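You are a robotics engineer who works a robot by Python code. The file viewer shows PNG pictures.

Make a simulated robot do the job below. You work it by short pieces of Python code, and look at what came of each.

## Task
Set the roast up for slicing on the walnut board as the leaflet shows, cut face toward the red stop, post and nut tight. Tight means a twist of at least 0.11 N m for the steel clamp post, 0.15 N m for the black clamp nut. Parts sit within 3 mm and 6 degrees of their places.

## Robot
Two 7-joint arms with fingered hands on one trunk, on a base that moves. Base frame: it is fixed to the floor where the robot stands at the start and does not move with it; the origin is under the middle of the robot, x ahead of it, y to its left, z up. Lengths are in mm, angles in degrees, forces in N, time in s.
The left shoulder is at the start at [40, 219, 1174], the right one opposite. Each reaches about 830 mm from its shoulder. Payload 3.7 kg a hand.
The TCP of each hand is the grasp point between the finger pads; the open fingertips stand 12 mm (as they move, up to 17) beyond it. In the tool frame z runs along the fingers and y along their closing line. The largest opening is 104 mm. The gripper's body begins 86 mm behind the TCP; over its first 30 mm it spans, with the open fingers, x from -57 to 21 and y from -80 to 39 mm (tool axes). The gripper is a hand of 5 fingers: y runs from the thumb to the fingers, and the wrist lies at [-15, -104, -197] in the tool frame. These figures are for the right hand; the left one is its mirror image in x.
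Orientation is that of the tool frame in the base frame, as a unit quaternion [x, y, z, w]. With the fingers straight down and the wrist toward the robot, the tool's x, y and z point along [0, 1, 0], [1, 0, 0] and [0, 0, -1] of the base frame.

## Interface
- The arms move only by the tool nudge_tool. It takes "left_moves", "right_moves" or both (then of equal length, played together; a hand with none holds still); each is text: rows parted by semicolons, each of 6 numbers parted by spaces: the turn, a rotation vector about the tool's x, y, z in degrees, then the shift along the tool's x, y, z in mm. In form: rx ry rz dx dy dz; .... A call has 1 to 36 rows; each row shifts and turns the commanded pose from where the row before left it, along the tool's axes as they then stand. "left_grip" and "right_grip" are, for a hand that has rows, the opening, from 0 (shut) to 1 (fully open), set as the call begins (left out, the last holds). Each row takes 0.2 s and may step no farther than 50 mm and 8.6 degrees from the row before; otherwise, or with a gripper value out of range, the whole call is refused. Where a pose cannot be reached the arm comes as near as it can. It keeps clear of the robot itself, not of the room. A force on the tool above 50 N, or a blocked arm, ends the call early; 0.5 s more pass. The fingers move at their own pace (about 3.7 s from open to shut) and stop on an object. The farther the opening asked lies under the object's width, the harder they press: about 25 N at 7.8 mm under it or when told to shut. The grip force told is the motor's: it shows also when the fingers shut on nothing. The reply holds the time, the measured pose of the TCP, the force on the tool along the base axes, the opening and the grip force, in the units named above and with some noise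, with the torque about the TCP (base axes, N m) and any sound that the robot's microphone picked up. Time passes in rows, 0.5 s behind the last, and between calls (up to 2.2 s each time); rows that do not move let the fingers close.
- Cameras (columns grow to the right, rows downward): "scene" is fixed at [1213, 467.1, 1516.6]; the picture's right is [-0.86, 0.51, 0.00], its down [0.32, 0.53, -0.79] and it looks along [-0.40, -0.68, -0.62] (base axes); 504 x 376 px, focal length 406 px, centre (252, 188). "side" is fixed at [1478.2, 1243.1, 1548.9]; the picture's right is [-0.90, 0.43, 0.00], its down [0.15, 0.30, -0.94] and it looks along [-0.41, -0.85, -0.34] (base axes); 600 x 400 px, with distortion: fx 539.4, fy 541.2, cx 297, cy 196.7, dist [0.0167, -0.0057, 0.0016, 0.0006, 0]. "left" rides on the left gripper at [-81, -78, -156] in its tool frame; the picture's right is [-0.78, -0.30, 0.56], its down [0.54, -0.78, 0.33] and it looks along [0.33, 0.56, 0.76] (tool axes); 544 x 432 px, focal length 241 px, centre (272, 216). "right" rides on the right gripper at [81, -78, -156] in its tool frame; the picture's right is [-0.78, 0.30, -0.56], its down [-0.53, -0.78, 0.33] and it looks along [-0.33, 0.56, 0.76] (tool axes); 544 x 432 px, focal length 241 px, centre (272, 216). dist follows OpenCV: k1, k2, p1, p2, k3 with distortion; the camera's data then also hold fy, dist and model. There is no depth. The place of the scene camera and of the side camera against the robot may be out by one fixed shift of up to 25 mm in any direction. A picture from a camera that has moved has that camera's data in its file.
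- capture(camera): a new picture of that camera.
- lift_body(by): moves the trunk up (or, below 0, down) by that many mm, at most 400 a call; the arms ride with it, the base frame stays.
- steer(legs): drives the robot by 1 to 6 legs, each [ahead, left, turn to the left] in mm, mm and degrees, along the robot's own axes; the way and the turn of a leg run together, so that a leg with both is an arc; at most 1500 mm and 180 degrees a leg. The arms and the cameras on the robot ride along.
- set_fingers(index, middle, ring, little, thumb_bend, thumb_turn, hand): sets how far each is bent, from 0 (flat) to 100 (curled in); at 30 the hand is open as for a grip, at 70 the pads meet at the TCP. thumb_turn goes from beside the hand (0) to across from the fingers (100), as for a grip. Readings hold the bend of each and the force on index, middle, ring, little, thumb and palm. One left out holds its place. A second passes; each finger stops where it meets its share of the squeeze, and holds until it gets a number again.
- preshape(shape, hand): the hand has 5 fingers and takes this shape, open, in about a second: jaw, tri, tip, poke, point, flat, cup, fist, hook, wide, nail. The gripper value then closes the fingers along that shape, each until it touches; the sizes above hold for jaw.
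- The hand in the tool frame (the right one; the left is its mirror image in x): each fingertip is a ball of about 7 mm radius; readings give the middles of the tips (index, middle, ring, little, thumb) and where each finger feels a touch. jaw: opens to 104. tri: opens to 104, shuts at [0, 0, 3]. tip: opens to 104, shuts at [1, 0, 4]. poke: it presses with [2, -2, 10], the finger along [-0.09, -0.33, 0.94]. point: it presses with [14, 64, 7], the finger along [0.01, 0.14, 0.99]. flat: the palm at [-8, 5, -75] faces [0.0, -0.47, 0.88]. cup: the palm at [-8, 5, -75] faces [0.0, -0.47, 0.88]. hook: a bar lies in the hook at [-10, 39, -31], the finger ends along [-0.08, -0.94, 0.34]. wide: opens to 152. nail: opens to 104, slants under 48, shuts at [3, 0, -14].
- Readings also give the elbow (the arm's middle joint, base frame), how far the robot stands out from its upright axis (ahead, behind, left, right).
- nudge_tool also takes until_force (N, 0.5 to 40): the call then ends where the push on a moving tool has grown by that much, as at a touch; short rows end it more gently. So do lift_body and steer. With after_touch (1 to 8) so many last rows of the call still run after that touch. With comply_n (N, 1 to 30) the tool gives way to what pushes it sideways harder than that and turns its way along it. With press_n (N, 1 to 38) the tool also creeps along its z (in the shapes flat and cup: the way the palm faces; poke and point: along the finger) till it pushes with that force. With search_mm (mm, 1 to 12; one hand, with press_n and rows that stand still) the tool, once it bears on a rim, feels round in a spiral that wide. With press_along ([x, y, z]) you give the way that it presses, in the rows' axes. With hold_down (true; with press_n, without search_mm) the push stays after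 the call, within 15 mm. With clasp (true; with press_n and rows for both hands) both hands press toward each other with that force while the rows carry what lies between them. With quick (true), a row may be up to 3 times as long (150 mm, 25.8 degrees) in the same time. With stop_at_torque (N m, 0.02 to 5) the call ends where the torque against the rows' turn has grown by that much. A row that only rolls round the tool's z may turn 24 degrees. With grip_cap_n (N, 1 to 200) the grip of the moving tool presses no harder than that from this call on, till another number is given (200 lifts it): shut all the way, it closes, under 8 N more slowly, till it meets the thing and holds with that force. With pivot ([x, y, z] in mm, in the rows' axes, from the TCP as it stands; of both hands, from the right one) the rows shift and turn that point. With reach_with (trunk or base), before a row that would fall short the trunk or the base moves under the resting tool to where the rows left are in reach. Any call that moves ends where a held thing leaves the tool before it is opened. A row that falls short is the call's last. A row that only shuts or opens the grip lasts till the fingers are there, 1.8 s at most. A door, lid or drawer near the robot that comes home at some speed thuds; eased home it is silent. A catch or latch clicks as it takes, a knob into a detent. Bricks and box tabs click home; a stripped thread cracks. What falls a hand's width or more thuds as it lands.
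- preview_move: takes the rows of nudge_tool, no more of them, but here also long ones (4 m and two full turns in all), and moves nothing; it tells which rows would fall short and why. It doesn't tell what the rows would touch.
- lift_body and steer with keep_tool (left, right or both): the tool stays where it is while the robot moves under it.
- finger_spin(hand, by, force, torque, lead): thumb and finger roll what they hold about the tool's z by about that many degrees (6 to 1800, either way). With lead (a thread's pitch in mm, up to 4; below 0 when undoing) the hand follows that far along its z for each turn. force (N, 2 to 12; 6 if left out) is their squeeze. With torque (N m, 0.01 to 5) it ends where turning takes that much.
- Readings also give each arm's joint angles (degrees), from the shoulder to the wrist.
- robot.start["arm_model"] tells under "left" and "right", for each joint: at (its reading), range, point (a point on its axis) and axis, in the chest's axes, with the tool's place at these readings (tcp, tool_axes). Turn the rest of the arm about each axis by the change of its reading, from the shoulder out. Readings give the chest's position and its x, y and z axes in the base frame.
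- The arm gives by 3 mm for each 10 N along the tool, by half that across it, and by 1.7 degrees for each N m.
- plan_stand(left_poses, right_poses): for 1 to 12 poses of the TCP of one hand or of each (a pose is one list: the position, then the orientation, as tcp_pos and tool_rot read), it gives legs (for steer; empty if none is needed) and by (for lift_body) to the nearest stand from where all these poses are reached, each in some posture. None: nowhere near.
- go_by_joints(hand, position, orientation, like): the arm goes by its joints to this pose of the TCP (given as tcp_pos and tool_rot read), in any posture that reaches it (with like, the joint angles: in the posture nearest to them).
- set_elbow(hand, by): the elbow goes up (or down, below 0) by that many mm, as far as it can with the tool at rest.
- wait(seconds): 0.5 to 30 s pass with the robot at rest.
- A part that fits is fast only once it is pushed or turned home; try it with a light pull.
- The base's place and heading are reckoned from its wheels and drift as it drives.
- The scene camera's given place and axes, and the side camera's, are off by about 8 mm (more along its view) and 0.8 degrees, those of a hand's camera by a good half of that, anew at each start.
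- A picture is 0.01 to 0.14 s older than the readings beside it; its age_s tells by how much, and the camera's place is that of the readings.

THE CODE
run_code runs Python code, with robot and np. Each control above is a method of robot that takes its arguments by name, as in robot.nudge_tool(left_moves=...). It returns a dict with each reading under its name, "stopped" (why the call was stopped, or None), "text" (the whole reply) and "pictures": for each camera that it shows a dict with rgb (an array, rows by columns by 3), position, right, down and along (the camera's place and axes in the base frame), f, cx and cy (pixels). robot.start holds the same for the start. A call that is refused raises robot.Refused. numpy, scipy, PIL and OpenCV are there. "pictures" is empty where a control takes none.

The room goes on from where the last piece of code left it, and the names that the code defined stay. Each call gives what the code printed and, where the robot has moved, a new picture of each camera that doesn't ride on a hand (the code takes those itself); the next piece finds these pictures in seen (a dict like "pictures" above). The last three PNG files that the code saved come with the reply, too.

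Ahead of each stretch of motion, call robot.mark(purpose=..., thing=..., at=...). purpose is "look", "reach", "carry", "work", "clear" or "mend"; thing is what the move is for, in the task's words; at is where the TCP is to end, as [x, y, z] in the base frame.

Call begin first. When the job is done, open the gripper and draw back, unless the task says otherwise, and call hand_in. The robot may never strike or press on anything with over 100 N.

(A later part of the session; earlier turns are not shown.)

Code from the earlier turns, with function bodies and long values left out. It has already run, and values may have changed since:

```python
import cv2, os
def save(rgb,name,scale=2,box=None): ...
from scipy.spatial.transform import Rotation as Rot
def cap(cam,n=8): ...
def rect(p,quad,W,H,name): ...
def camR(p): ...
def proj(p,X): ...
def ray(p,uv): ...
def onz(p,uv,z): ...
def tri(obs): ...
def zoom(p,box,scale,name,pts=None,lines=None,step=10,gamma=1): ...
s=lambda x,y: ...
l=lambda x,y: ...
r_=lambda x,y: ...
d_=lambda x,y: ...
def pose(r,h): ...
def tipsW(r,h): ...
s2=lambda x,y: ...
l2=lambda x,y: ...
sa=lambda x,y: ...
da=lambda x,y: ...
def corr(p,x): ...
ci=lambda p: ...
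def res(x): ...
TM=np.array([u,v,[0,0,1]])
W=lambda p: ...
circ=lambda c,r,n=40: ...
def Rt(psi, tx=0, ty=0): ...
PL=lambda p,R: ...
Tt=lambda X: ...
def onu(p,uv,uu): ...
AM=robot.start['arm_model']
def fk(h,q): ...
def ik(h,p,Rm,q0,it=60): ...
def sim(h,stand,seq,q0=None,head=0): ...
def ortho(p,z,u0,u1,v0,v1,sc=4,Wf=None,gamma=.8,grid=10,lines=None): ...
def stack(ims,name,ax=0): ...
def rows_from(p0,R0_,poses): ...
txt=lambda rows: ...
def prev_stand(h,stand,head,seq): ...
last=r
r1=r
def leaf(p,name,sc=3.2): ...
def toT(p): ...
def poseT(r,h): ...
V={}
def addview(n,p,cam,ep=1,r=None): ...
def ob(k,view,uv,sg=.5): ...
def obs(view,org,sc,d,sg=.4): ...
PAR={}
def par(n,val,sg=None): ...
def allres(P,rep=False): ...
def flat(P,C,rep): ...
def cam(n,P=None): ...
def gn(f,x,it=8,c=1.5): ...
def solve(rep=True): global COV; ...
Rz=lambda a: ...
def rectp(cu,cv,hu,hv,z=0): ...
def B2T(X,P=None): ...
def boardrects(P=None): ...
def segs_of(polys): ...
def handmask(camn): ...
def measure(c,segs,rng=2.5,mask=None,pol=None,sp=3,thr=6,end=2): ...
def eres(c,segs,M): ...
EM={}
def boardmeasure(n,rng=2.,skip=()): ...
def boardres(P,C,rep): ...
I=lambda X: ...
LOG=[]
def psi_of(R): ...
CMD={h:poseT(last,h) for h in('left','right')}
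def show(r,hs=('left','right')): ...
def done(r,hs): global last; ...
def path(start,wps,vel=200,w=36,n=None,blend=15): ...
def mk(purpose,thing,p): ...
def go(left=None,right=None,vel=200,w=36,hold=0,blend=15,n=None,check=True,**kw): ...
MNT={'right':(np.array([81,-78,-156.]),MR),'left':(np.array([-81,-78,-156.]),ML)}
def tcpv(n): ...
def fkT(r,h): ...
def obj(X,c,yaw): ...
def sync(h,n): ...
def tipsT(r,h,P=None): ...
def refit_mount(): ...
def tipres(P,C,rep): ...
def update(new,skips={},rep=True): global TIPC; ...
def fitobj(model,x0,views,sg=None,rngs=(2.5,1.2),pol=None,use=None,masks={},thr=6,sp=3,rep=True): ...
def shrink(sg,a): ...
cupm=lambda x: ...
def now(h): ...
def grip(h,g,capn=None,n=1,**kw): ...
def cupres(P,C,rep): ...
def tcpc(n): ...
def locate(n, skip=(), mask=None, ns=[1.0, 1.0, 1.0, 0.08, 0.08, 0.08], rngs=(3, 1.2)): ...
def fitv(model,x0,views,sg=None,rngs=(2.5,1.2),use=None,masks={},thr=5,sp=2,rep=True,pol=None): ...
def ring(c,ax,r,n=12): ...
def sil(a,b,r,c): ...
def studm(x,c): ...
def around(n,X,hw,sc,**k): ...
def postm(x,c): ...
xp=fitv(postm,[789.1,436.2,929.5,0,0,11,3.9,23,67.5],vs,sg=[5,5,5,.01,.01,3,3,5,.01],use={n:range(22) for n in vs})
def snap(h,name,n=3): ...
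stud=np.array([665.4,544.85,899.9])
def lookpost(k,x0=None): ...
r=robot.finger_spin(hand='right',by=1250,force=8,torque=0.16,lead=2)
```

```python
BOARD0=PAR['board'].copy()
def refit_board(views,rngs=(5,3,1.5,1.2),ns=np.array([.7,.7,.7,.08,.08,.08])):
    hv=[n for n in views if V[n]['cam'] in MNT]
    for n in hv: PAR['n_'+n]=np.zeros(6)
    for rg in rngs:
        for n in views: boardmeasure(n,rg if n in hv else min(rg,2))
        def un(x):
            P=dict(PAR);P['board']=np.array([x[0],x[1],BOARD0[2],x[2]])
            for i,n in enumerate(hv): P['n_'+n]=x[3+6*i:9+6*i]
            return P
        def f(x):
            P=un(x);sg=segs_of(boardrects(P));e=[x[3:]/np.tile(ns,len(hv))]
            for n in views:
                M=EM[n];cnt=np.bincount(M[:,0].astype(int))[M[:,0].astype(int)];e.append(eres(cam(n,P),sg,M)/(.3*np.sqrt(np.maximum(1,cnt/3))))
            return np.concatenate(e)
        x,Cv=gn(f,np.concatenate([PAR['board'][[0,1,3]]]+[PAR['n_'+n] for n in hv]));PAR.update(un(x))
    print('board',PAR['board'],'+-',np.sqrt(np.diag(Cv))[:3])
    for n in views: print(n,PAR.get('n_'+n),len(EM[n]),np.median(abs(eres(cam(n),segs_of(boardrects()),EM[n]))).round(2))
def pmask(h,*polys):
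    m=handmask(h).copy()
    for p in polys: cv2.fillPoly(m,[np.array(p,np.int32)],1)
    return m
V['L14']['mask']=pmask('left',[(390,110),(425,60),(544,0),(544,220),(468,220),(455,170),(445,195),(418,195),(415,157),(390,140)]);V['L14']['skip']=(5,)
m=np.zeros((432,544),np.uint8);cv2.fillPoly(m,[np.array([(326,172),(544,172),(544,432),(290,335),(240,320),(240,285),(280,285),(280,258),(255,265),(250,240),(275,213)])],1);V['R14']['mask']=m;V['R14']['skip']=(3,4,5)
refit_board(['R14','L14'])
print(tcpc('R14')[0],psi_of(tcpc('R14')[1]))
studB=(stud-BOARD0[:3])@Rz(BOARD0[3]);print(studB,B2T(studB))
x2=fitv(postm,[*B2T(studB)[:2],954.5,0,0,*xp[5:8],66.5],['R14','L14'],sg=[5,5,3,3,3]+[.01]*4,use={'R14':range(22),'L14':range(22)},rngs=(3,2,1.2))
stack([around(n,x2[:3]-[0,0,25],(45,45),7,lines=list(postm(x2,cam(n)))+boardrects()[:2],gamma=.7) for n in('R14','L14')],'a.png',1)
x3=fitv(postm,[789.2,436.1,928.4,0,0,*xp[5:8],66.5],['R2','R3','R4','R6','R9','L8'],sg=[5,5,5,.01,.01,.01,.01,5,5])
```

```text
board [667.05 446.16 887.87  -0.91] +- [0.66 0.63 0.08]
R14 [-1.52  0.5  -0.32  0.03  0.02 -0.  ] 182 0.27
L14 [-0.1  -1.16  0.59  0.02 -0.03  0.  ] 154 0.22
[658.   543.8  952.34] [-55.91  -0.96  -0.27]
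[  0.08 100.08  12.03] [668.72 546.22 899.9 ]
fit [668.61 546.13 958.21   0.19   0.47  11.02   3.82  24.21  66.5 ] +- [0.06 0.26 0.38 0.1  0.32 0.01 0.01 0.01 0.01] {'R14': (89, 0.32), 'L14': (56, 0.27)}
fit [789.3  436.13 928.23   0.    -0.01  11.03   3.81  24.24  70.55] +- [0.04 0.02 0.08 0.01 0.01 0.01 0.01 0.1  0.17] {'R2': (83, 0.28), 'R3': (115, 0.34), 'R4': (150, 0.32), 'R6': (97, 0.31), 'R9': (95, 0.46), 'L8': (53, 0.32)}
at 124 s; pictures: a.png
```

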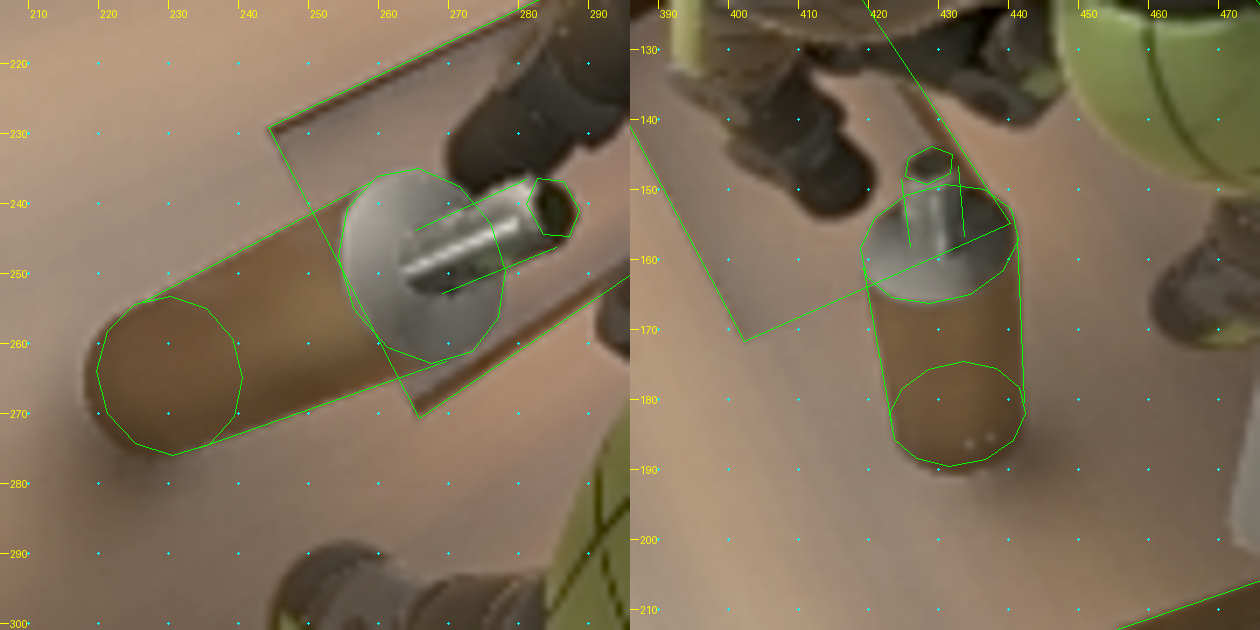

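```python
def cmdpose(h):
    # commanded pose from previewed fingertip places (nothing moves)
    P=[];D=[]
    for d in([0,0,0],[300,0,0],[0,300,0],[0,0,-300],[-300.3,.3,.3],[.6,-300.6,.6],[.4,.4,300.4]):
        pv=robot.preview_move(**{h+'_moves':txt([[0,0,0,*d]])}); P+=list(Tt(pv[h+' fingertips at the last pose, as now bent (base frame)'])); D+=list(np.array(last[h+'_fingertips'])+d)
    P=np.array(P);D=np.array(D);R=Rot.align_vectors(P-P.mean(0),D-D.mean(0))[0];p=P.mean(0)-R.apply(D.mean(0))
    print(h,'cmd',p,psi_of(R),'res',(P-p-R.apply(D)).std().round(2)); return p,R
cmdpose('right');cmdpose('left')
print(robot.preview_move(right_moves='0 0 0 0 0 0')['text'])
```

```text
right cmd [657.   543.53 951.74] [-56.01  -0.6   -0.22] res 0.57
left cmd [ 821.52  650.06 1101.52] [-79.89   0.08   0.04] res 0.49
every row is in reach
right fingertips at the last pose, as now bent (base frame): [[841.0, -125.0, 948.0], [840.0, -89.0, 999.0], [825.0, -83.0, 1010.0], [813.0, -80.0, 1014.0], [854.0, -65.0, 948.0]]
at 124 s; pictures: scene, side
```

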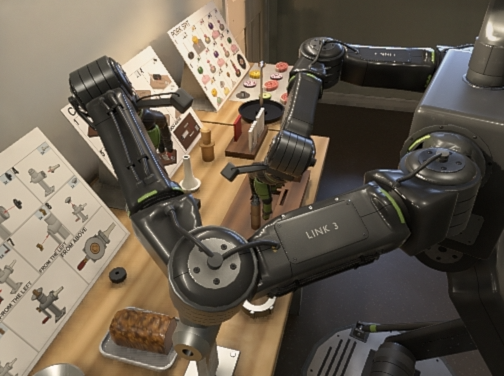

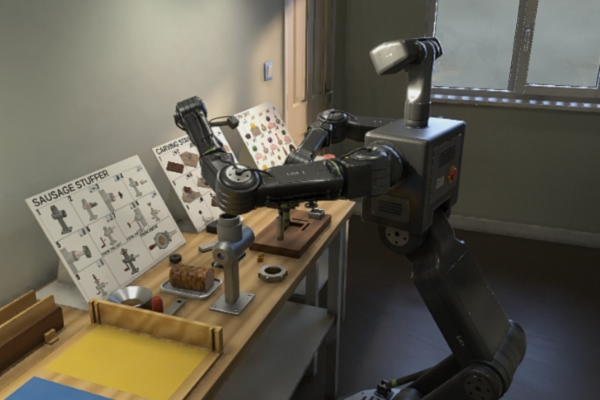

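```python
CMD['right']=(np.array([657.4,543.6,952]),Rt(-55.9,-.8,-.25))
post=np.array([668.7,546.2,958.2])
mk('mend','steel clamp post',[670,546,957])
tg=lambda ps,z:(np.r_[(post-Rt(ps).apply([0.2,-1.5,0]))[:2],z],Rt(ps))
r=go(right=[(np.array([659,544.5,959]),Rt(-40)),tg(0,959),tg(20,957)],right_grip=.46)
snap('right','R15');snap('left','L15');locate('R15',(2,3,4,5))
m=handmask('left').copy(); m[:150,:480]=1; locate('L15',(1,2,3,4,5),m)
x2=fitv(postm,[*post,0,0,*xp[5:8],70.5],['R15'],sg=[5,5,.1,.1,.1]+[.01]*4,rngs=(3,2,1.2))
p,R=tcpc('R15');print('post in tool',R.inv().apply(x2[:3]-p))
stack([around(n,x2[:3]-[0,0,15],(45,45),7,lines=list(postm(x2,cam(n)))+boardrects()[:2],gamma=.7) for n in('R15','L15')],'a.png',1)
```

```text
t 126.7 stopped None chest z 1177.5 {"right joints allow a turn about the tool's z of": [100.0, -50.0]}
right [670.72 545.97 958.4 ] [19.95  0.19  0.12] cmd [670.18 546.53 957.  ] [20.  0.  0.] 
   F [ 0.37 -0.77  0.6 ] T [-0.01 -0.   -0.01] w 46.9 g 0.1 [0.0, 0.0, 0.1, 0.0, 0.0, 0.1] 
   q [91.3, 5.2, -95.4, 112.2, -127.4, 75.6, -100.4] elb [ 567.  202. 1184.]
R15 n [-0.08 -1.45  0.12  0.08 -0.06 -0.04] 192 rms 0.37 tcp [670.28 547.85 958.13] [19.88  0.03  0.07]
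L15 n [-1.   -0.77  0.18  0.03 -0.04 -0.02] 101 rms 0.09 tcp [ 823.47  651.84 1102.96] [-79.82  -0.04  -0.04]
fit [669.43 546.15 958.21   0.03  -0.01  11.02   3.82  24.21  70.5 ] +- [0.09 0.06 0.1  0.08 0.07 0.01 0.01 0.01 0.01] {'R15': (102, 0.41)}
post in tool [-1.31 -1.38 -0.08]
at 127 s; pictures: scene, side, a.png
```

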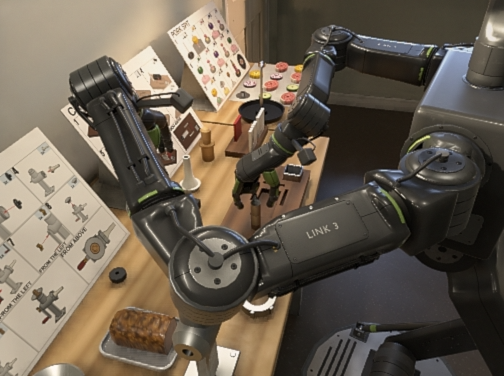

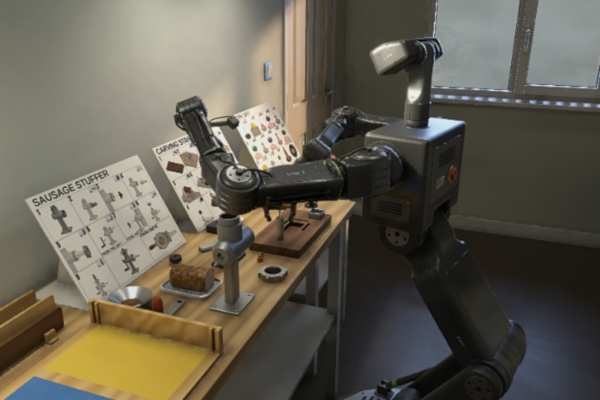

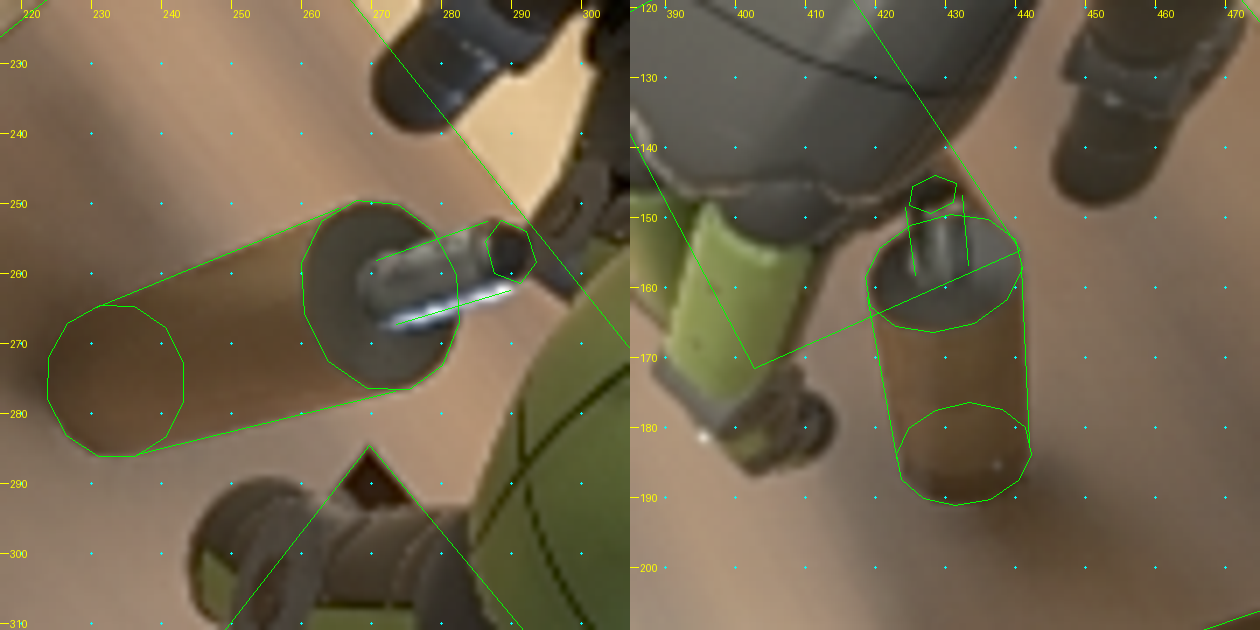

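```python
mk('work','steel clamp post',[670,546,956])
R=CMD['right'][1]
r=go(right=[(CMD['right'][0]+R.apply([-.8,.7,2.2]),R)],right_grip=0,grip_cap_n=25,hold=8); print(r['right_fingertips'])
```

```text
t 129.0 stopped None chest z 1177.5 {'left_mean force': [-0.04, 0.1, -0.07], 'right_mean force': [0.09, -0.15, 0.16], 'right_touch': [[0.8, 8.9, 3.7], None, None, None, [-0.1, -12.6, 2.9]], "right joints allow a turn about the tool's z of": [100.0, -50.0]}
right [670.36 546.31 955.1 ] [19.89  0.1   0.06] cmd [671.11 546.01 954.8 ] [20.  0.  0.] 
   F [ 0.29 -0.14 -0.2 ] T [ 0.01 -0.03 -0.04] w 13.9 g 25.2 [23.1, 0.0, 0.0, 0.0, 22.4, 0.0] 
   q [91.0, 5.2, -95.6, 112.2, -127.8, 75.5, -100.3] elb [ 567.  205. 1182.]
[[1.5, 12.3, 3.9], [-8.7, -2.8, -54.3], [-25.0, -6.9, -62.1], [-35.9, -7.6, -66.8], [-0.4, -16.9, 3.6]]
at 129 s; pictures: scene, side
```

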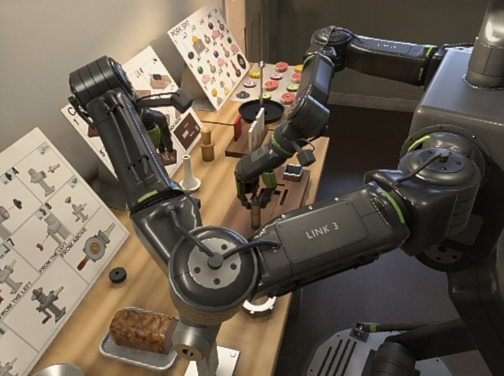

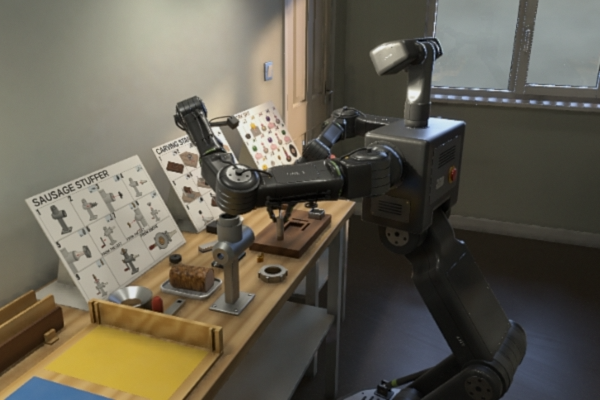

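```python
r=robot.nudge_tool(right_moves=txt([[0,0,2,0,0,0]]*18),pivot=[0.3,-1.8,0],stop_at_torque=0.16); done(r,['right']); print(r['right_fingertips'])
snap('left','L16');snap('right','R16')
stack([around(n,post-[0,0,15],(110,110),3,lines=boardrects(),gamma=.7,step=50) for n in('R16','L16')],'a.png',1)
```

```text
t 131.7 stopped stopped in row 9 (right hand): the torque grew by the amount asked; the commanded pose is now the measured one chest z 1177.5 {'right_touch': [[0.7, 8.8, 4.3], None, None, None, [-1.8, -13.9, 2.0]], "right joints allow a turn about the tool's z of": [80.0, -60.0], 'stopped in row 9 (right hand)': 'the torque grew by the amount asked; the commanded pose is now the measured one'}
right [671.11 547.95 954.9 ] [ 4.29 -0.08  0.46] cmd [671.11 546.01 954.8 ] [20.  0.  0.] 
   F [1.89 0.95 0.4 ] T [ 0.03 -0.04  0.14] w 12.4 g 24.8 [26.2, 0.0, 0.1, 0.0, 24.8, 0.0] 
   q [90.8, 0.5, -95.4, 110.6, -128.5, 86.4, -85.0] elb [ 576.  229. 1179.]
[[1.8, 11.7, 3.5], [-8.0, -1.8, -57.9], [-24.5, -4.9, -65.4], [-36.9, -6.1, -69.9], [-3.3, -17.3, 1.8]]
at 132 s; pictures: scene, side, a.png
```

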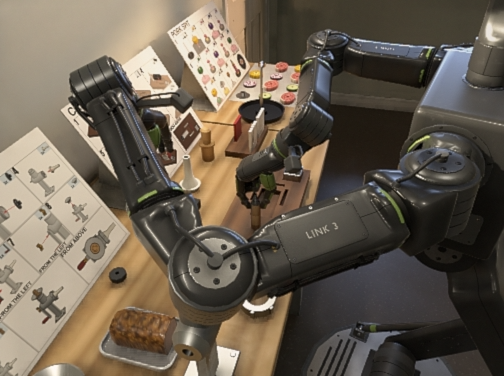

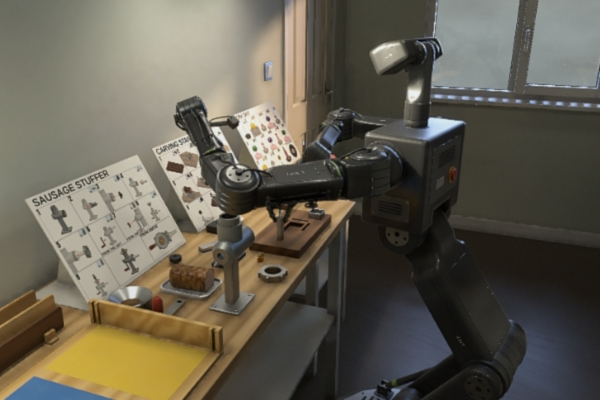

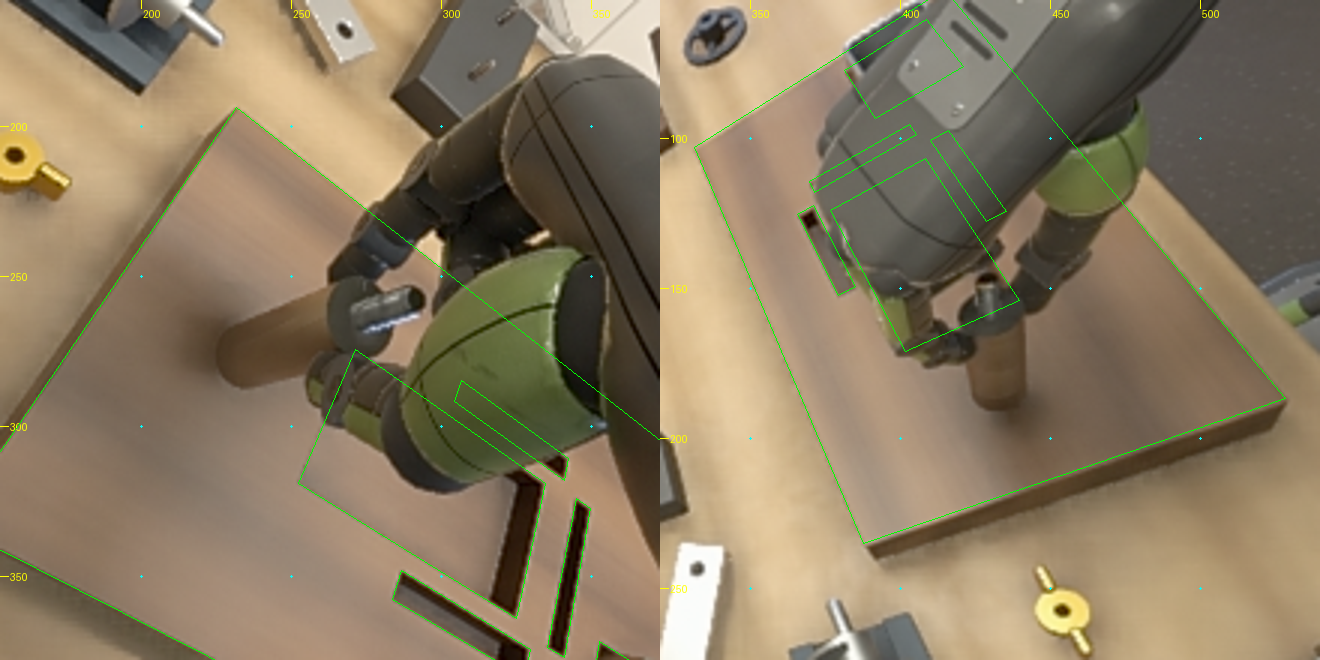

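```python
tz=[]
for i in range(4):
    r=robot.wait(seconds=.5); tz.append(r['right_torque'][2]); last=r
print(tz,np.mean(tz),r['right_mean force'])
print('unloaded',np.mean([x['right_torque'][2] for x,_ in LOG[:-1]]),np.std([x['right_torque'][2] for x,_ in LOG[:-1]]))
```

```text
[0.18, 0.18, 0.23, 0.23] 0.205 [-0.05, -3.23, -0.34]
unloaded -0.008333333333333333 0.023154073315749677
at 134 s; pictures: scene, side
```

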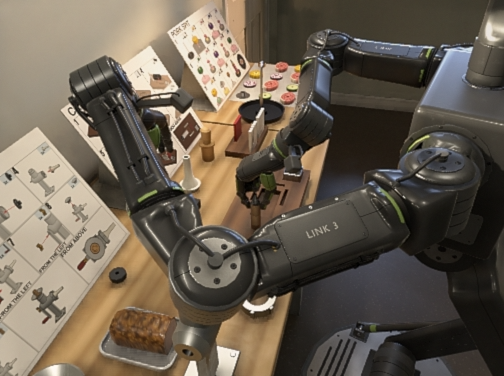

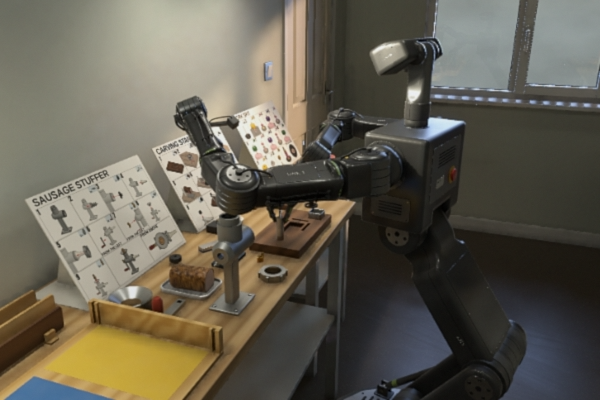

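```python
mk('clear','steel clamp post',[660,200,1000])
r=grip('right',.42)
p,R=poseT(r,'right');p2,_=now('right');CMD['right']=((p+p2)/2,R)
r=go(right=[(CMD['right'][0]+[0,0,65],R),([670,400,1025],Rt(10)),([660,200,1000],Rt(18))],vel=200,blend=12)
snap('left','L17');snap('right','R17');V['L17']['skip']=(5,);V['R17']['skip']=(5,)
refit_board(['L17','R17'])
def boxm(x,c):
    # x: centre of the top, yaw, tilt u, tilt v, half length, half width, height
    Rm=(Rot.from_rotvec(np.radians([-x[5],x[4],0]))).as_matrix()@Rz(x[3]); t=rectp(0,0,x[6],x[7])@Rm.T+x[:3]; b=t-x[8]*Rm[:,2]
    sg=list(segs_of([t])); ctr=(t[:4].mean(0)+b[:4].mean(0))/2; vis=[]
    for i in range(4):
        m=(t[i]+t[i+1]+b[i]+b[i+1])/4; vis.append((m-ctr)@(c['position']-m)>0)
    for i in range(4): sg.append([b[i],b[i+1]] if vis[i] else [b[i],b[i]+1e-3])
    for i in range(4): sg.append([t[i],b[i]] if (vis[i] or vis[i-1]) else [t[i],t[i]+1e-3])
    return np.array(sg)
xpl=fitv(boxm,[882,501,882.5,-3.8,0,0,51,24,24],['R2','R3','R4','R6','R14','L17'],sg=[9,9,9,9,.01,.01,9,9,9])
def cyl(a,b,r_): 
    a=np.array(a,float);b=np.array(b,float);ax=b-a+[1e-3,0,1e-3]; return list(ring(a,ax,r_))+list(ring(b,ax,r_))
stuf=cyl([658,879,1020],[658,879,1089],24)+cyl([658,815,1005],[658,915,1005],28)+cyl([658,915,1005],[658,945,1005],18)
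stack([zoom(cam('D'),(190,190,280,320),6,'a.png',lines=stuf),zoom(cam('L0'),(150,70,260,170),6,'a.png',lines=stuf)],'a.png',1)
stack([around(n,xpl[:3],(80,70),4,lines=boxm(xpl,cam(n)),gamma=.7,step=20) for n in('R4','L17')],'b.png',1)
zoom(cam('R17'),(0,0,544,432),2,'r.png',lines=boardrects(),step=50)
```

```text
t 135.3 stopped None chest z 1177.9 {'left_mean force': [-0.08, -0.08, -0.02], 'right_mean force': [-0.27, -0.87, 0.77], 'right_touch': [None, [-2.7, -0.9, -27.8], None, None, None], "right joints allow a turn about the tool's z of": [80.0, -60.0]}
right [671.14 546.54 954.5 ] [4.04 0.07 0.41] cmd [671.11 546.01 954.8 ] [20.  0.  0.] 
   F [-0.49 -0.22  0.1 ] T [ 0.01 -0.03 -0.01] w 43.7 g 0.0 [0.1, 0.4, 0.0, 0.0, 0.1, 0.0] 
   q [90.8, 0.4, -95.3, 110.4, -128.3, 86.6, -85.0] elb [ 578.  230. 1181.]
   tips [[0.3, 29.2, 4.1], [-9.9, -4.2, -46.8], [-25.1, -6.9, -55.6], [-37.4, -8.0, -62.7], [0.0, -29.7, 3.3]]
t 138.9 stopped None chest z 1177.1 {"right joints allow a turn about the tool's z of": [340.0, -10.0]}
right [663.07 197.38 997.  ] [18.14 -0.2  -0.12] cmd [ 660.  200. 1000.] [18.  0.  0.] 
   F [-0.36  0.21  0.4 ] T [-0.01  0.01 -0.01] w 43.6 g 0.1 [0.0, 0.1, 0.0, 0.0, 0.0, 0.0] 
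   q [90.0, 67.8, -86.7, 121.8, -103.5, 58.6, -154.4] elb [ 327.  -24. 1182.]
board [666.23 445.75 887.87  -0.75] +- [0.62 0.58 0.08]
L17 [-0.15 -0.33 -0.02  0.09 -0.01  0.03] 283 0.26
R17 [ 0.15 -0.45 -0.54  0.07 -0.03 -0.04] 374 0.15
fit [882.02 501.53 883.8   -3.99  -0.     0.    51.51  24.6   25.09] +- [0.05 0.02 0.04 0.03 0.01 0.01 0.04 0.02 0.07] {'R2': (179, 0.17), 'R3': (237, 0.2), 'R4': (276, 0.24), 'R6': (154, 0.35), 'R14': (196, 0.23), 'L17': (114, 0.27)}
at 139 s; pictures: scene, side, a.png, b.png, r.png
```

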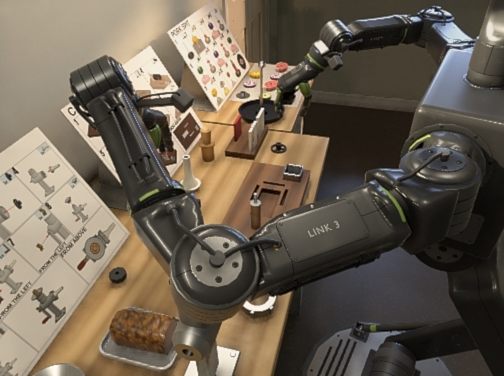

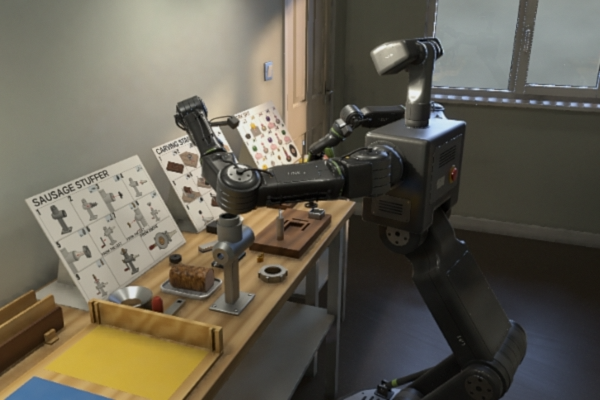

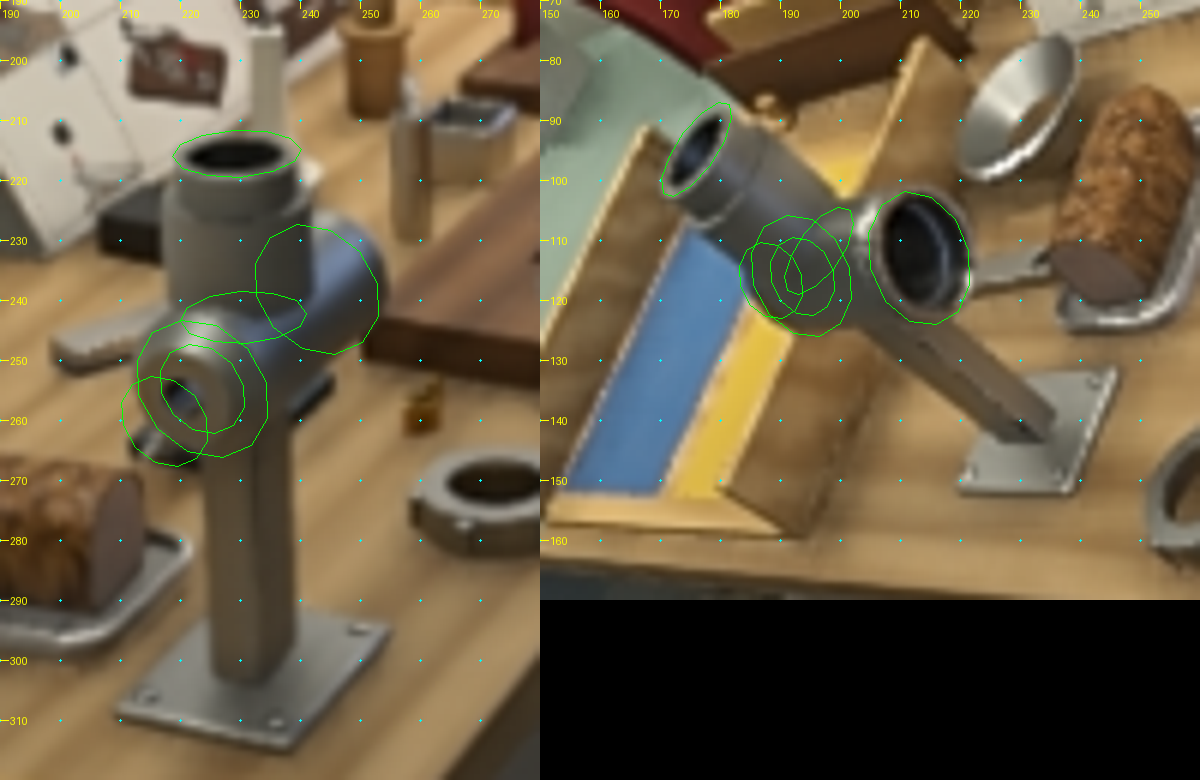

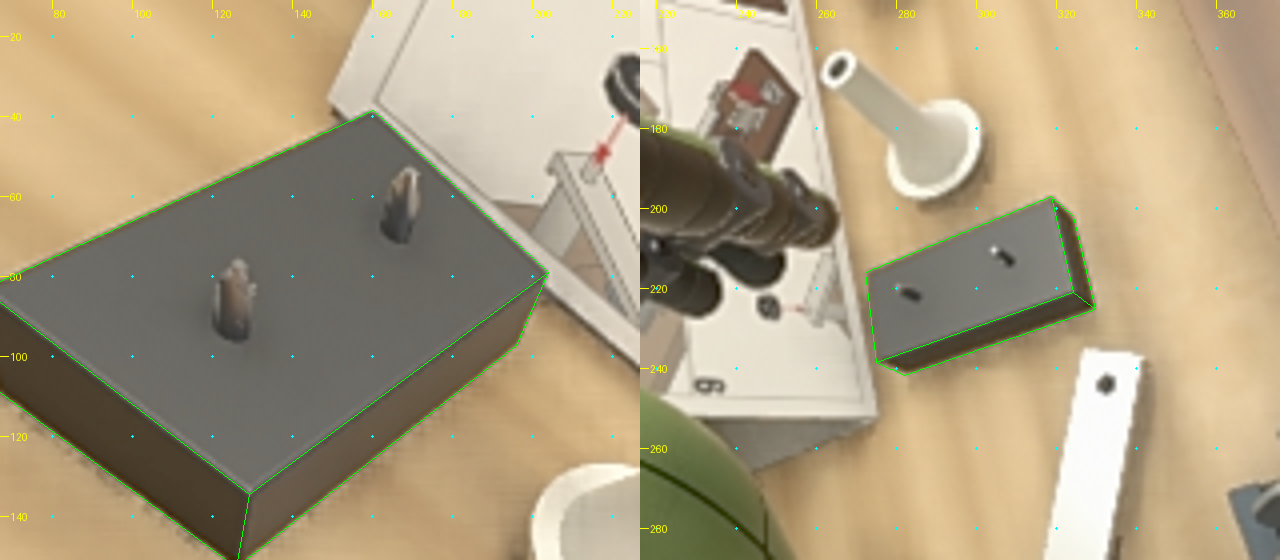

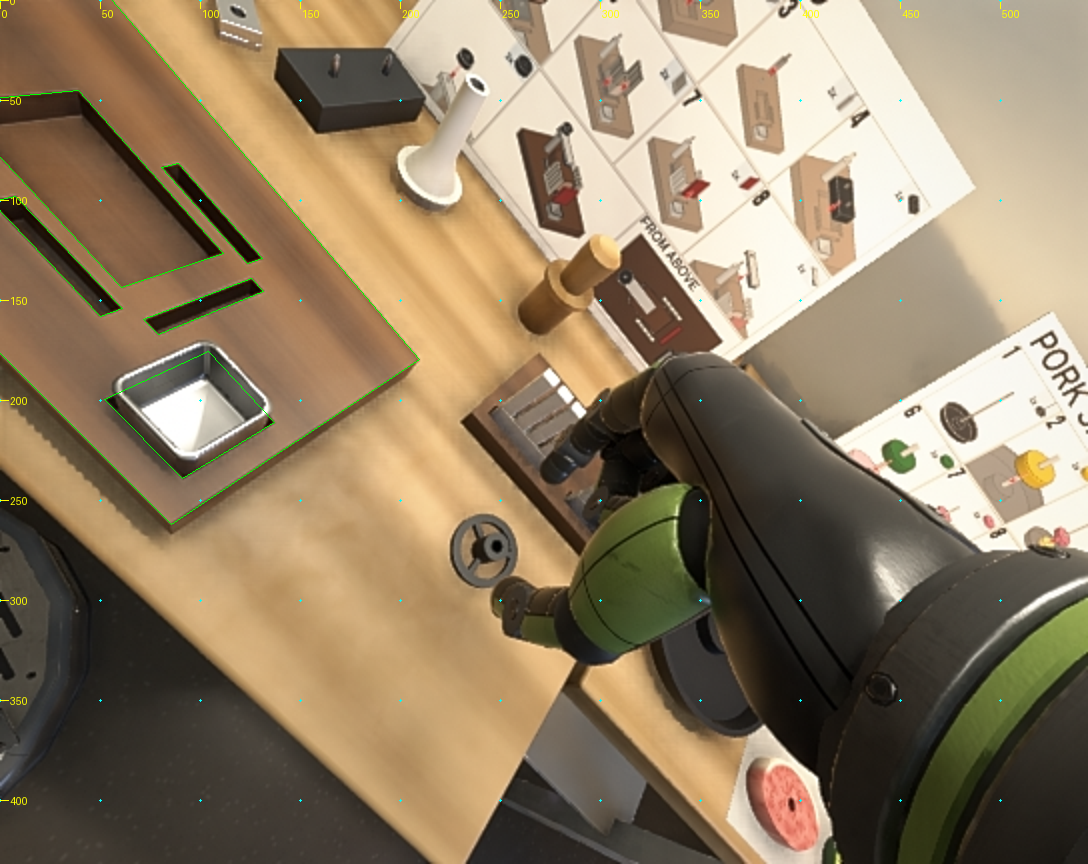

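```python
SP=np.array([q for c_,a_,r__ in [([658,879,z],[0,0,1],26) for z in(1089,1070,1050,1030)]+[([658,v_,1007],[1e-3,1,0],29) for v_ in(812,835,860,885,915)] for q in ring(np.array(c_,float),np.array(a_,float),r__)[:,0]])
def segd(a,b,P):
    t=np.clip((P-a)@(b-a)/((b-a)@(b-a)),0,1); return np.linalg.norm(P-a-t[:,None]*(b-a),axis=1).min()
def chestT(r): return TM@np.array(r['chest position']),TM@np.array(r['chest axes']).T
def elbow_sim(h,q,by):
    t,R,pts,ax=fk(h,q); z0=pts[3][2]; q=np.array(q,float)
    for i in range(200):
        _,_,pts,ax=fk(h,q)
        if abs(pts[3][2]-z0)>=abs(by): break
        J=np.vstack([np.cross(ax,t-pts).T,200*ax.T]); n=np.linalg.svd(J)[2][-1]
        if (fk(h,q+n)[2][3][2]-pts[3][2])*by<0: n=-n
        q,_,_=ik(h,t,R,q+n)
    return q
def simpath(h,wps,q=None,r=None,start=None,dz=0,rep=True):
    r=r or last; c,A=chestT(r); c=c+[0,0,dz]; q=np.array(r[h+'_joint angles'] if q is None else q,float)
    t,R,_,_=fk(h,q); cur=(c+A@t,Rot.from_matrix(A@R)); rg=np.array(AM[h]['range'])
    for wp in wps:
        mn=np.full(4,999.);mj=999
        for p,R in path(cur,[wp],n=12):
            q,e,pts=ik(h,A.T@(p-c),A.T@R.as_matrix(),q); P=pts@A.T+c; cm=p+R.apply(MNT[h][0])
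            mn=np.minimum(mn,[segd(P[1],P[3],SP),segd(P[3],P[5],SP),segd(P[5],p,SP),segd(P[5],cm,SP)]);mj=min(mj,(q-rg[:,0]).min(),(rg[:,1]-q).min())
        cur=(np.array(wp[0],float),wp[1])
        if rep: print(np.round(wp[0]),'e',round(e,1),q.round(),'elb',P[3].round(),'axis dist upper/fore/hand/cam',mn.round(),'jm',round(mj))
    return q
print('check'); simpath('left',[([820,650,1100],Rt(-80))],r=r1); print(LOG[1][0]['left_joint angles'])
simpath('right',[([690,240,1040],Rt(-4)),([796,340,933],Rt(1.7)),([625,332,923],Rt(0)),([780,430,1005],Rt(15))],r=r1)
plan=[([880,502,985],Rt(-94)),([882,501.5,883],Rt(-94)),([870,500,1000],Rt(-94)),([666,455,990],Rt(0)),([666,455,898],Rt(0)),([666,455,1030],Rt(0)),([790,700,1040],Rt(-60,0,-10)),([790,850,1000],Rt(-90,0,-15)),([790,850,890],Rt(-90,0,-15))]
for by,dz in((100,0),(130,0),(100,50)):
    print(by,dz);q=elbow_sim('left',last['left_joint angles'],by);print(q.round());simpath('left',plan,q,dz=dz)
```

```text
check
[ 820  650 1100] e 0.0 [ 87.  58. -62.  89. 108. -85. -33.] elb [ 611.  924. 1173.] axis dist upper/fore/hand/cam [ 92.  92. 225. 229.] jm 17
[87.1, 58.0, -61.5, 88.3, 108.4, -85.1, -32.5]
[ 690  240 1040] e 0.1 [  73.   48.  -56.  122. -121.   93. -127.] elb [ 422.   20. 1118.] axis dist upper/fore/hand/cam [656. 617. 572. 512.] jm 12
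[796 340 933] e 0.1 [  67.   25.  -68.   98. -137.   80. -130.] elb [ 502.  108. 1067.] axis dist upper/fore/hand/cam [656. 500. 484. 400.] jm 22
[625 332 923] e 0.0 [  58.   41.  -69.  137. -143.   94. -112.] elb [ 427.   49. 1047.] axis dist upper/fore/hand/cam [656. 499. 480. 398.] jm 7
[ 780  430 1005] e 0.1 [  75.   15.  -66.   98. -129.   85. -136.] elb [ 541.  152. 1101.] axis dist upper/fore/hand/cam [644. 455. 393. 347.] jm 9
100 0
[ 126.   58. -119.   89.  133.  -65.  -44.]
[880 502 985] e 0.2 [ 102.   30. -113.   62.  140.  -60.  -63.] elb [ 676.  788. 1226.] axis dist upper/fore/hand/cam [151. 153. 229. 229.] jm 24
[882. 502. 883.] e 0.0 [  90.   28. -113.   58.  139.  -53.  -70.] elb [ 683.  775. 1170.] axis dist upper/fore/hand/cam [115. 115. 308. 259.] jm 24
[ 870  500 1000] e 0.0 [ 104.   31. -113.   66.  139.  -59.  -61.] elb [ 673.  794. 1237.] axis dist upper/fore/hand/cam [116. 116. 309. 260.] jm 25
[666 455 990] e 0.0 [ 134.    6. -128.  126.   78.  -63.  131.] elb [ 605.  679. 1389.] axis dist upper/fore/hand/cam [161. 164. 292. 289.] jm 2
[666 455 898] e 0.0 [ 121.   -0. -136.  124.   63.  -64.  145.] elb [ 639.  634. 1326.] axis dist upper/fore/hand/cam [280. 317. 349. 357.] jm 11
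[ 666  455 1030] e 0.1 [ 139.    9. -124.  125.   86.  -64.  124.] elb [ 588.  699. 1408.] axis dist upper/fore/hand/cam [281. 319. 349. 358.] jm 12
[ 790  700 1040] e 0.0 [ 134.   70. -135.  100.  129.  -55.  -28.] elb [ 536.  977. 1253.] axis dist upper/fore/hand/cam [201. 151. 148. 167.] jm 2
[ 790  850 1000] e 0.2 [ 118.   67. -132.   63.  145.  -91.  -83.] elb [ 565.  963. 1230.] axis dist upper/fore/hand/cam [169. 136. 102. 108.] jm 12
[790 850 890] e 0.0 [ 101.   64. -133.   60.  151.  -80.  -94.] elb [ 586.  950. 1193.] axis dist upper/fore/hand/cam [128.  79. 103.  79.] jm 13
130 0
[ 135.   55. -133.   89.  142.  -61.  -50.]
[880 502 985] e 0.2 [ 106.   28. -123.   62.  150.  -57.  -68.] elb [ 674.  779. 1246.] axis dist upper/fore/hand/cam [171. 174. 229. 229.] jm 14
[882. 502. 883.] e 0.0 [  94.   26. -122.   58.  150.  -50.  -75.] elb [ 684.  767. 1188.] axis dist upper/fore/hand/cam [132. 133. 308. 259.] jm 14
[ 870  500 1000] e 0.0 [ 109.   29. -123.   66.  150.  -56.  -65.] elb [ 670.  785. 1258.] axis dist upper/fore/hand/cam [134. 135. 309. 260.] jm 14
[666 455 990] e 0.0 [ 134.    6. -128.  126.   78.  -63.  131.] elb [ 605.  679. 1389.] axis dist upper/fore/hand/cam [183. 189. 292. 289.] jm 2
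[666 455 898] e 0.0 [ 121.   -0. -136.  124.   63.  -64.  145.] elb [ 639.  634. 1326.] axis dist upper/fore/hand/cam [280. 317. 349. 357.] jm 11
[ 666  455 1030] e 0.1 [ 139.    9. -124.  125.   86.  -64.  124.] elb [ 588.  699. 1408.] axis dist upper/fore/hand/cam [281. 319. 349. 358.] jm 12
[ 790  700 1040] e 0.0 [ 134.   70. -135.  100.  129.  -55.  -28.] elb [ 536.  977. 1253.] axis dist upper/fore/hand/cam [201. 151. 148. 167.] jm 2
[ 790  850 1000] e 0.2 [ 118.   67. -132.   63.  145.  -91.  -83.] elb [ 565.  963. 1230.] axis dist upper/fore/hand/cam [169. 136. 102. 108.] jm 12
[790 850 890] e 0.0 [ 101.   64. -133.   60.  151.  -80.  -94.] elb [ 586.  950. 1193.] axis dist upper/fore/hand/cam [128.  79. 103.  79.] jm 13
100 50
[ 126.   58. -119.   89.  133.  -65.  -44.]
[880 502 985] e 0.2 [  96.   30. -113.   61.  139.  -56.  -66.] elb [ 680.  785. 1251.] axis dist upper/fore/hand/cam [175. 177. 249. 260.] jm 25
[882. 502. 883.] e 0.0 [  84.   26. -112.   53.  140.  -51.  -75.] elb [ 682.  763. 1189.] axis dist upper/fore/hand/cam [136. 136. 308. 259.] jm 24
[ 870  500 1000] e 0.0 [  99.   31. -114.   66.  139.  -55.  -63.] elb [ 677.  792. 1262.] axis dist upper/fore/hand/cam [138. 138. 309. 260.] jm 24
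[666 455 990] e 0.0 [ 115.   11. -122.  126.   65.  -77.  133.] elb [ 661.  691. 1353.] axis dist upper/fore/hand/cam [187. 189. 292. 289.] jm 2
[666 455 898] e 0.0 [ 103.    6. -131.  120.   51.  -76.  141.] elb [ 678.  661. 1286.] axis dist upper/fore/hand/cam [259. 275. 349. 357.] jm 16
[ 666  455 1030] e 0.1 [ 121.   13. -118.  126.   71.  -78.  128.] elb [ 650.  706. 1378.] axis dist upper/fore/hand/cam [261. 277. 349. 358.] jm 17
[ 790  700 1040] e 0.0 [ 125.   71. -132.  100.  126.  -50.  -30.] elb [ 542.  979. 1282.] axis dist upper/fore/hand/cam [224. 160. 148. 167.] jm 6
[ 790  850 1000] e 0.2 [ 109.   67. -129.   63.  145.  -87.  -86.] elb [ 571.  961. 1259.] axis dist upper/fore/hand/cam [192. 150. 102. 108.] jm 15
[790 850 890] e 0.0 [  90.   61. -128.   55.  152.  -78.  -99.] elb [ 597.  939. 1216.] axis dist upper/fore/hand/cam [140.  88. 103.  79.] jm 12
at 139 s; pictures: none, as the robot has not moved
```

```python
plan=[([880,502,985],Rt(-94)),([882,501.5,883],Rt(-94)),([878,502,950],Rt(-94)),([770,475,965],Rt(-55)),([666,455,935],Rt(0)),([666,455,898],Rt(0)),([666,455,950],Rt(0)),([760,520,1040],Rt(-40)),([800,700,1040],Rt(-70,0,-10)),([790,850,1000],Rt(-90,0,-18)),([790,850,890],Rt(-90,0,-18))]
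for by,dz in((70,0),(85,0),(100,0)):
    print(by,dz);q=elbow_sim('left',last['left_joint angles'],by);print(q.round());simpath('left',plan,q,dz=dz)
```

```text
70 0
[ 115.   60. -103.   89.  125.  -70.  -40.]
[880 502 985] e 0.2 [  96.   31. -101.   62.  129.  -63.  -59.] elb [ 678.  794. 1202.] axis dist upper/fore/hand/cam [127. 128. 229. 229.] jm 35
[882. 502. 883.] e 0.0 [  85.   29. -102.   58.  128.  -56.  -66.] elb [ 680.  782. 1149.] axis dist upper/fore/hand/cam [ 96.  96. 308. 259.] jm 35
[878 502 950] e 0.0 [  93.   32. -102.   63.  128.  -60.  -60.] elb [ 679.  794. 1186.] axis dist upper/fore/hand/cam [ 96.  96. 309. 260.] jm 36
[770 475 965] e 0.0 [ 119.   34. -131.  110.   79.  -29.   43.] elb [ 646.  818. 1298.] axis dist upper/fore/hand/cam [114. 114. 277. 271.] jm 16
[666 455 935] e 0.1 [ 111.   13. -118.  126.   62.  -82.  131.] elb [ 671.  700. 1278.] axis dist upper/fore/hand/cam [199. 201. 280. 280.] jm 16
[666 455 898] e 0.0 [ 106.   12. -122.  124.   57.  -81.  134.] elb [ 678.  689. 1252.] axis dist upper/fore/hand/cam [220. 232. 349. 357.] jm 19
[666 455 950] e 0.0 [ 112.   14. -117.  126.   65.  -82.  129.] elb [ 668.  705. 1287.] axis dist upper/fore/hand/cam [220. 232. 349. 357.] jm 18
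[ 760  520 1040] e 0.3 [ 125.   45. -120.  119.   79.  -49.   53.] elb [ 616.  875. 1303.] axis dist upper/fore/hand/cam [202. 204. 279. 294.] jm 16
[ 800  700 1040] e 0.2 [ 116.   69. -113.   92.  129.  -66.  -38.] elb [ 559.  968. 1227.] axis dist upper/fore/hand/cam [170. 140. 158. 166.] jm 25
[ 790  850 1000] e 0.1 [ 106.   67. -114.   60.  139.  -97.  -78.] elb [ 572.  960. 1207.] axis dist upper/fore/hand/cam [148. 122. 103. 116.] jm 18
[790 850 890] e 0.0 [  91.   64. -116.   56.  143.  -86.  -89.] elb [ 588.  948. 1171.] axis dist upper/fore/hand/cam [109.  69. 103.  87.] jm 19
85 0
[ 120.   59. -111.   89.  129.  -68.  -42.]
[880 502 985] e 0.2 [  99.   31. -107.   62.  134.  -61.  -61.] elb [ 677.  791. 1215.] axis dist upper/fore/hand/cam [140. 141. 229. 229.] jm 30
[882. 502. 883.] e 0.0 [  88.   29. -107.   58.  134.  -54.  -68.] elb [ 682.  779. 1160.] axis dist upper/fore/hand/cam [105. 105. 308. 259.] jm 30
[878 502 950] e 0.0 [  95.   31. -107.   63.  134.  -58.  -62.] elb [ 679.  791. 1198.] axis dist upper/fore/hand/cam [106. 106. 309. 260.] jm 30
[770 475 965] e 0.1 [ 129.   25. -145.  110.   82.  -16.   48.] elb [ 632.  779. 1346.] axis dist upper/fore/hand/cam [126. 127. 277. 271.] jm 2
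[666 455 935] e 0.1 [ 117.   10. -124.  126.   65.  -75.  134.] elb [ 657.  683. 1310.] axis dist upper/fore/hand/cam [229. 233. 280. 280.] jm 3
[666 455 898] e 0.0 [ 112.    7. -128.  124.   59.  -75.  138.] elb [ 666.  669. 1284.] axis dist upper/fore/hand/cam [246. 267. 349. 357.] jm 19
[666 455 950] e 0.0 [ 119.   10. -123.  126.   67.  -75.  133.] elb [ 653.  689. 1320.] axis dist upper/fore/hand/cam [246. 268. 349. 357.] jm 18
[ 760  520 1040] e 0.0 [ 133.   41. -130.  119.   82.  -42.   55.] elb [ 605.  861. 1336.] axis dist upper/fore/hand/cam [228. 229. 279. 295.] jm 16
[ 800  700 1040] e 0.2 [ 122.   68. -122.   92.  132.  -64.  -40.] elb [ 558.  966. 1239.] axis dist upper/fore/hand/cam [179. 147. 158. 166.] jm 16
[ 790  850 1000] e 0.1 [ 110.   66. -122.   60.  142.  -96.  -80.] elb [ 573.  958. 1216.] axis dist upper/fore/hand/cam [154. 128. 103. 116.] jm 19
[790 850 890] e 0.0 [  95.   63. -123.   56.  147.  -85.  -91.] elb [ 591.  945. 1179.] axis dist upper/fore/hand/cam [113.  72. 103.  87.] jm 17
100 0
[ 126.   58. -119.   89.  133.  -65.  -44.]
[880 502 985] e 0.2 [ 102.   30. -113.   62.  140.  -60.  -63.] elb [ 676.  788. 1226.] axis dist upper/fore/hand/cam [151. 153. 229. 229.] jm 24
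[882. 502. 883.] e 0.0 [  90.   28. -113.   58.  139.  -53.  -70.] elb [ 683.  775. 1170.] axis dist upper/fore/hand/cam [115. 115. 308. 259.] jm 24
[878 502 950] e 0.0 [  98.   30. -113.   63.  139.  -56.  -65.] elb [ 679.  787. 1209.] axis dist upper/fore/hand/cam [115. 116. 309. 260.] jm 25
[770 475 965] e 0.1 [ 129.   25. -145.  110.   82.  -16.   48.] elb [ 632.  779. 1346.] axis dist upper/fore/hand/cam [138. 139. 277. 271.] jm 2
[666 455 935] e 0.1 [ 117.   10. -124.  126.   65.  -75.  134.] elb [ 657.  683. 1310.] axis dist upper/fore/hand/cam [229. 233. 280. 280.] jm 3
[666 455 898] e 0.0 [ 112.    7. -128.  124.   59.  -75.  138.] elb [ 666.  669. 1284.] axis dist upper/fore/hand/cam [246. 267. 349. 357.] jm 19
[666 455 950] e 0.0 [ 119.   10. -123.  126.   67.  -75.  133.] elb [ 653.  689. 1320.] axis dist upper/fore/hand/cam [246. 268. 349. 357.] jm 18
[ 760  520 1040] e 0.0 [ 133.   41. -130.  119.   82.  -42.   55.] elb [ 605.  861. 1336.] axis dist upper/fore/hand/cam [228. 229. 279. 295.] jm 16
[ 800  700 1040] e 0.2 [ 122.   68. -122.   92.  132.  -64.  -40.] elb [ 558.  966. 1239.] axis dist upper/fore/hand/cam [179. 147. 158. 166.] jm 16
[ 790  850 1000] e 0.1 [ 110.   66. -122.   60.  142.  -96.  -80.] elb [ 573.  958. 1216.] axis dist upper/fore/hand/cam [154. 128. 103. 116.] jm 19
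[790 850 890] e 0.0 [  95.   63. -123.   56.  147.  -85.  -91.] elb [ 591.  945. 1179.] axis dist upper/fore/hand/cam [113.  72. 103.  87.] jm 17
at 139 s; pictures: none, as the robot has not moved
```

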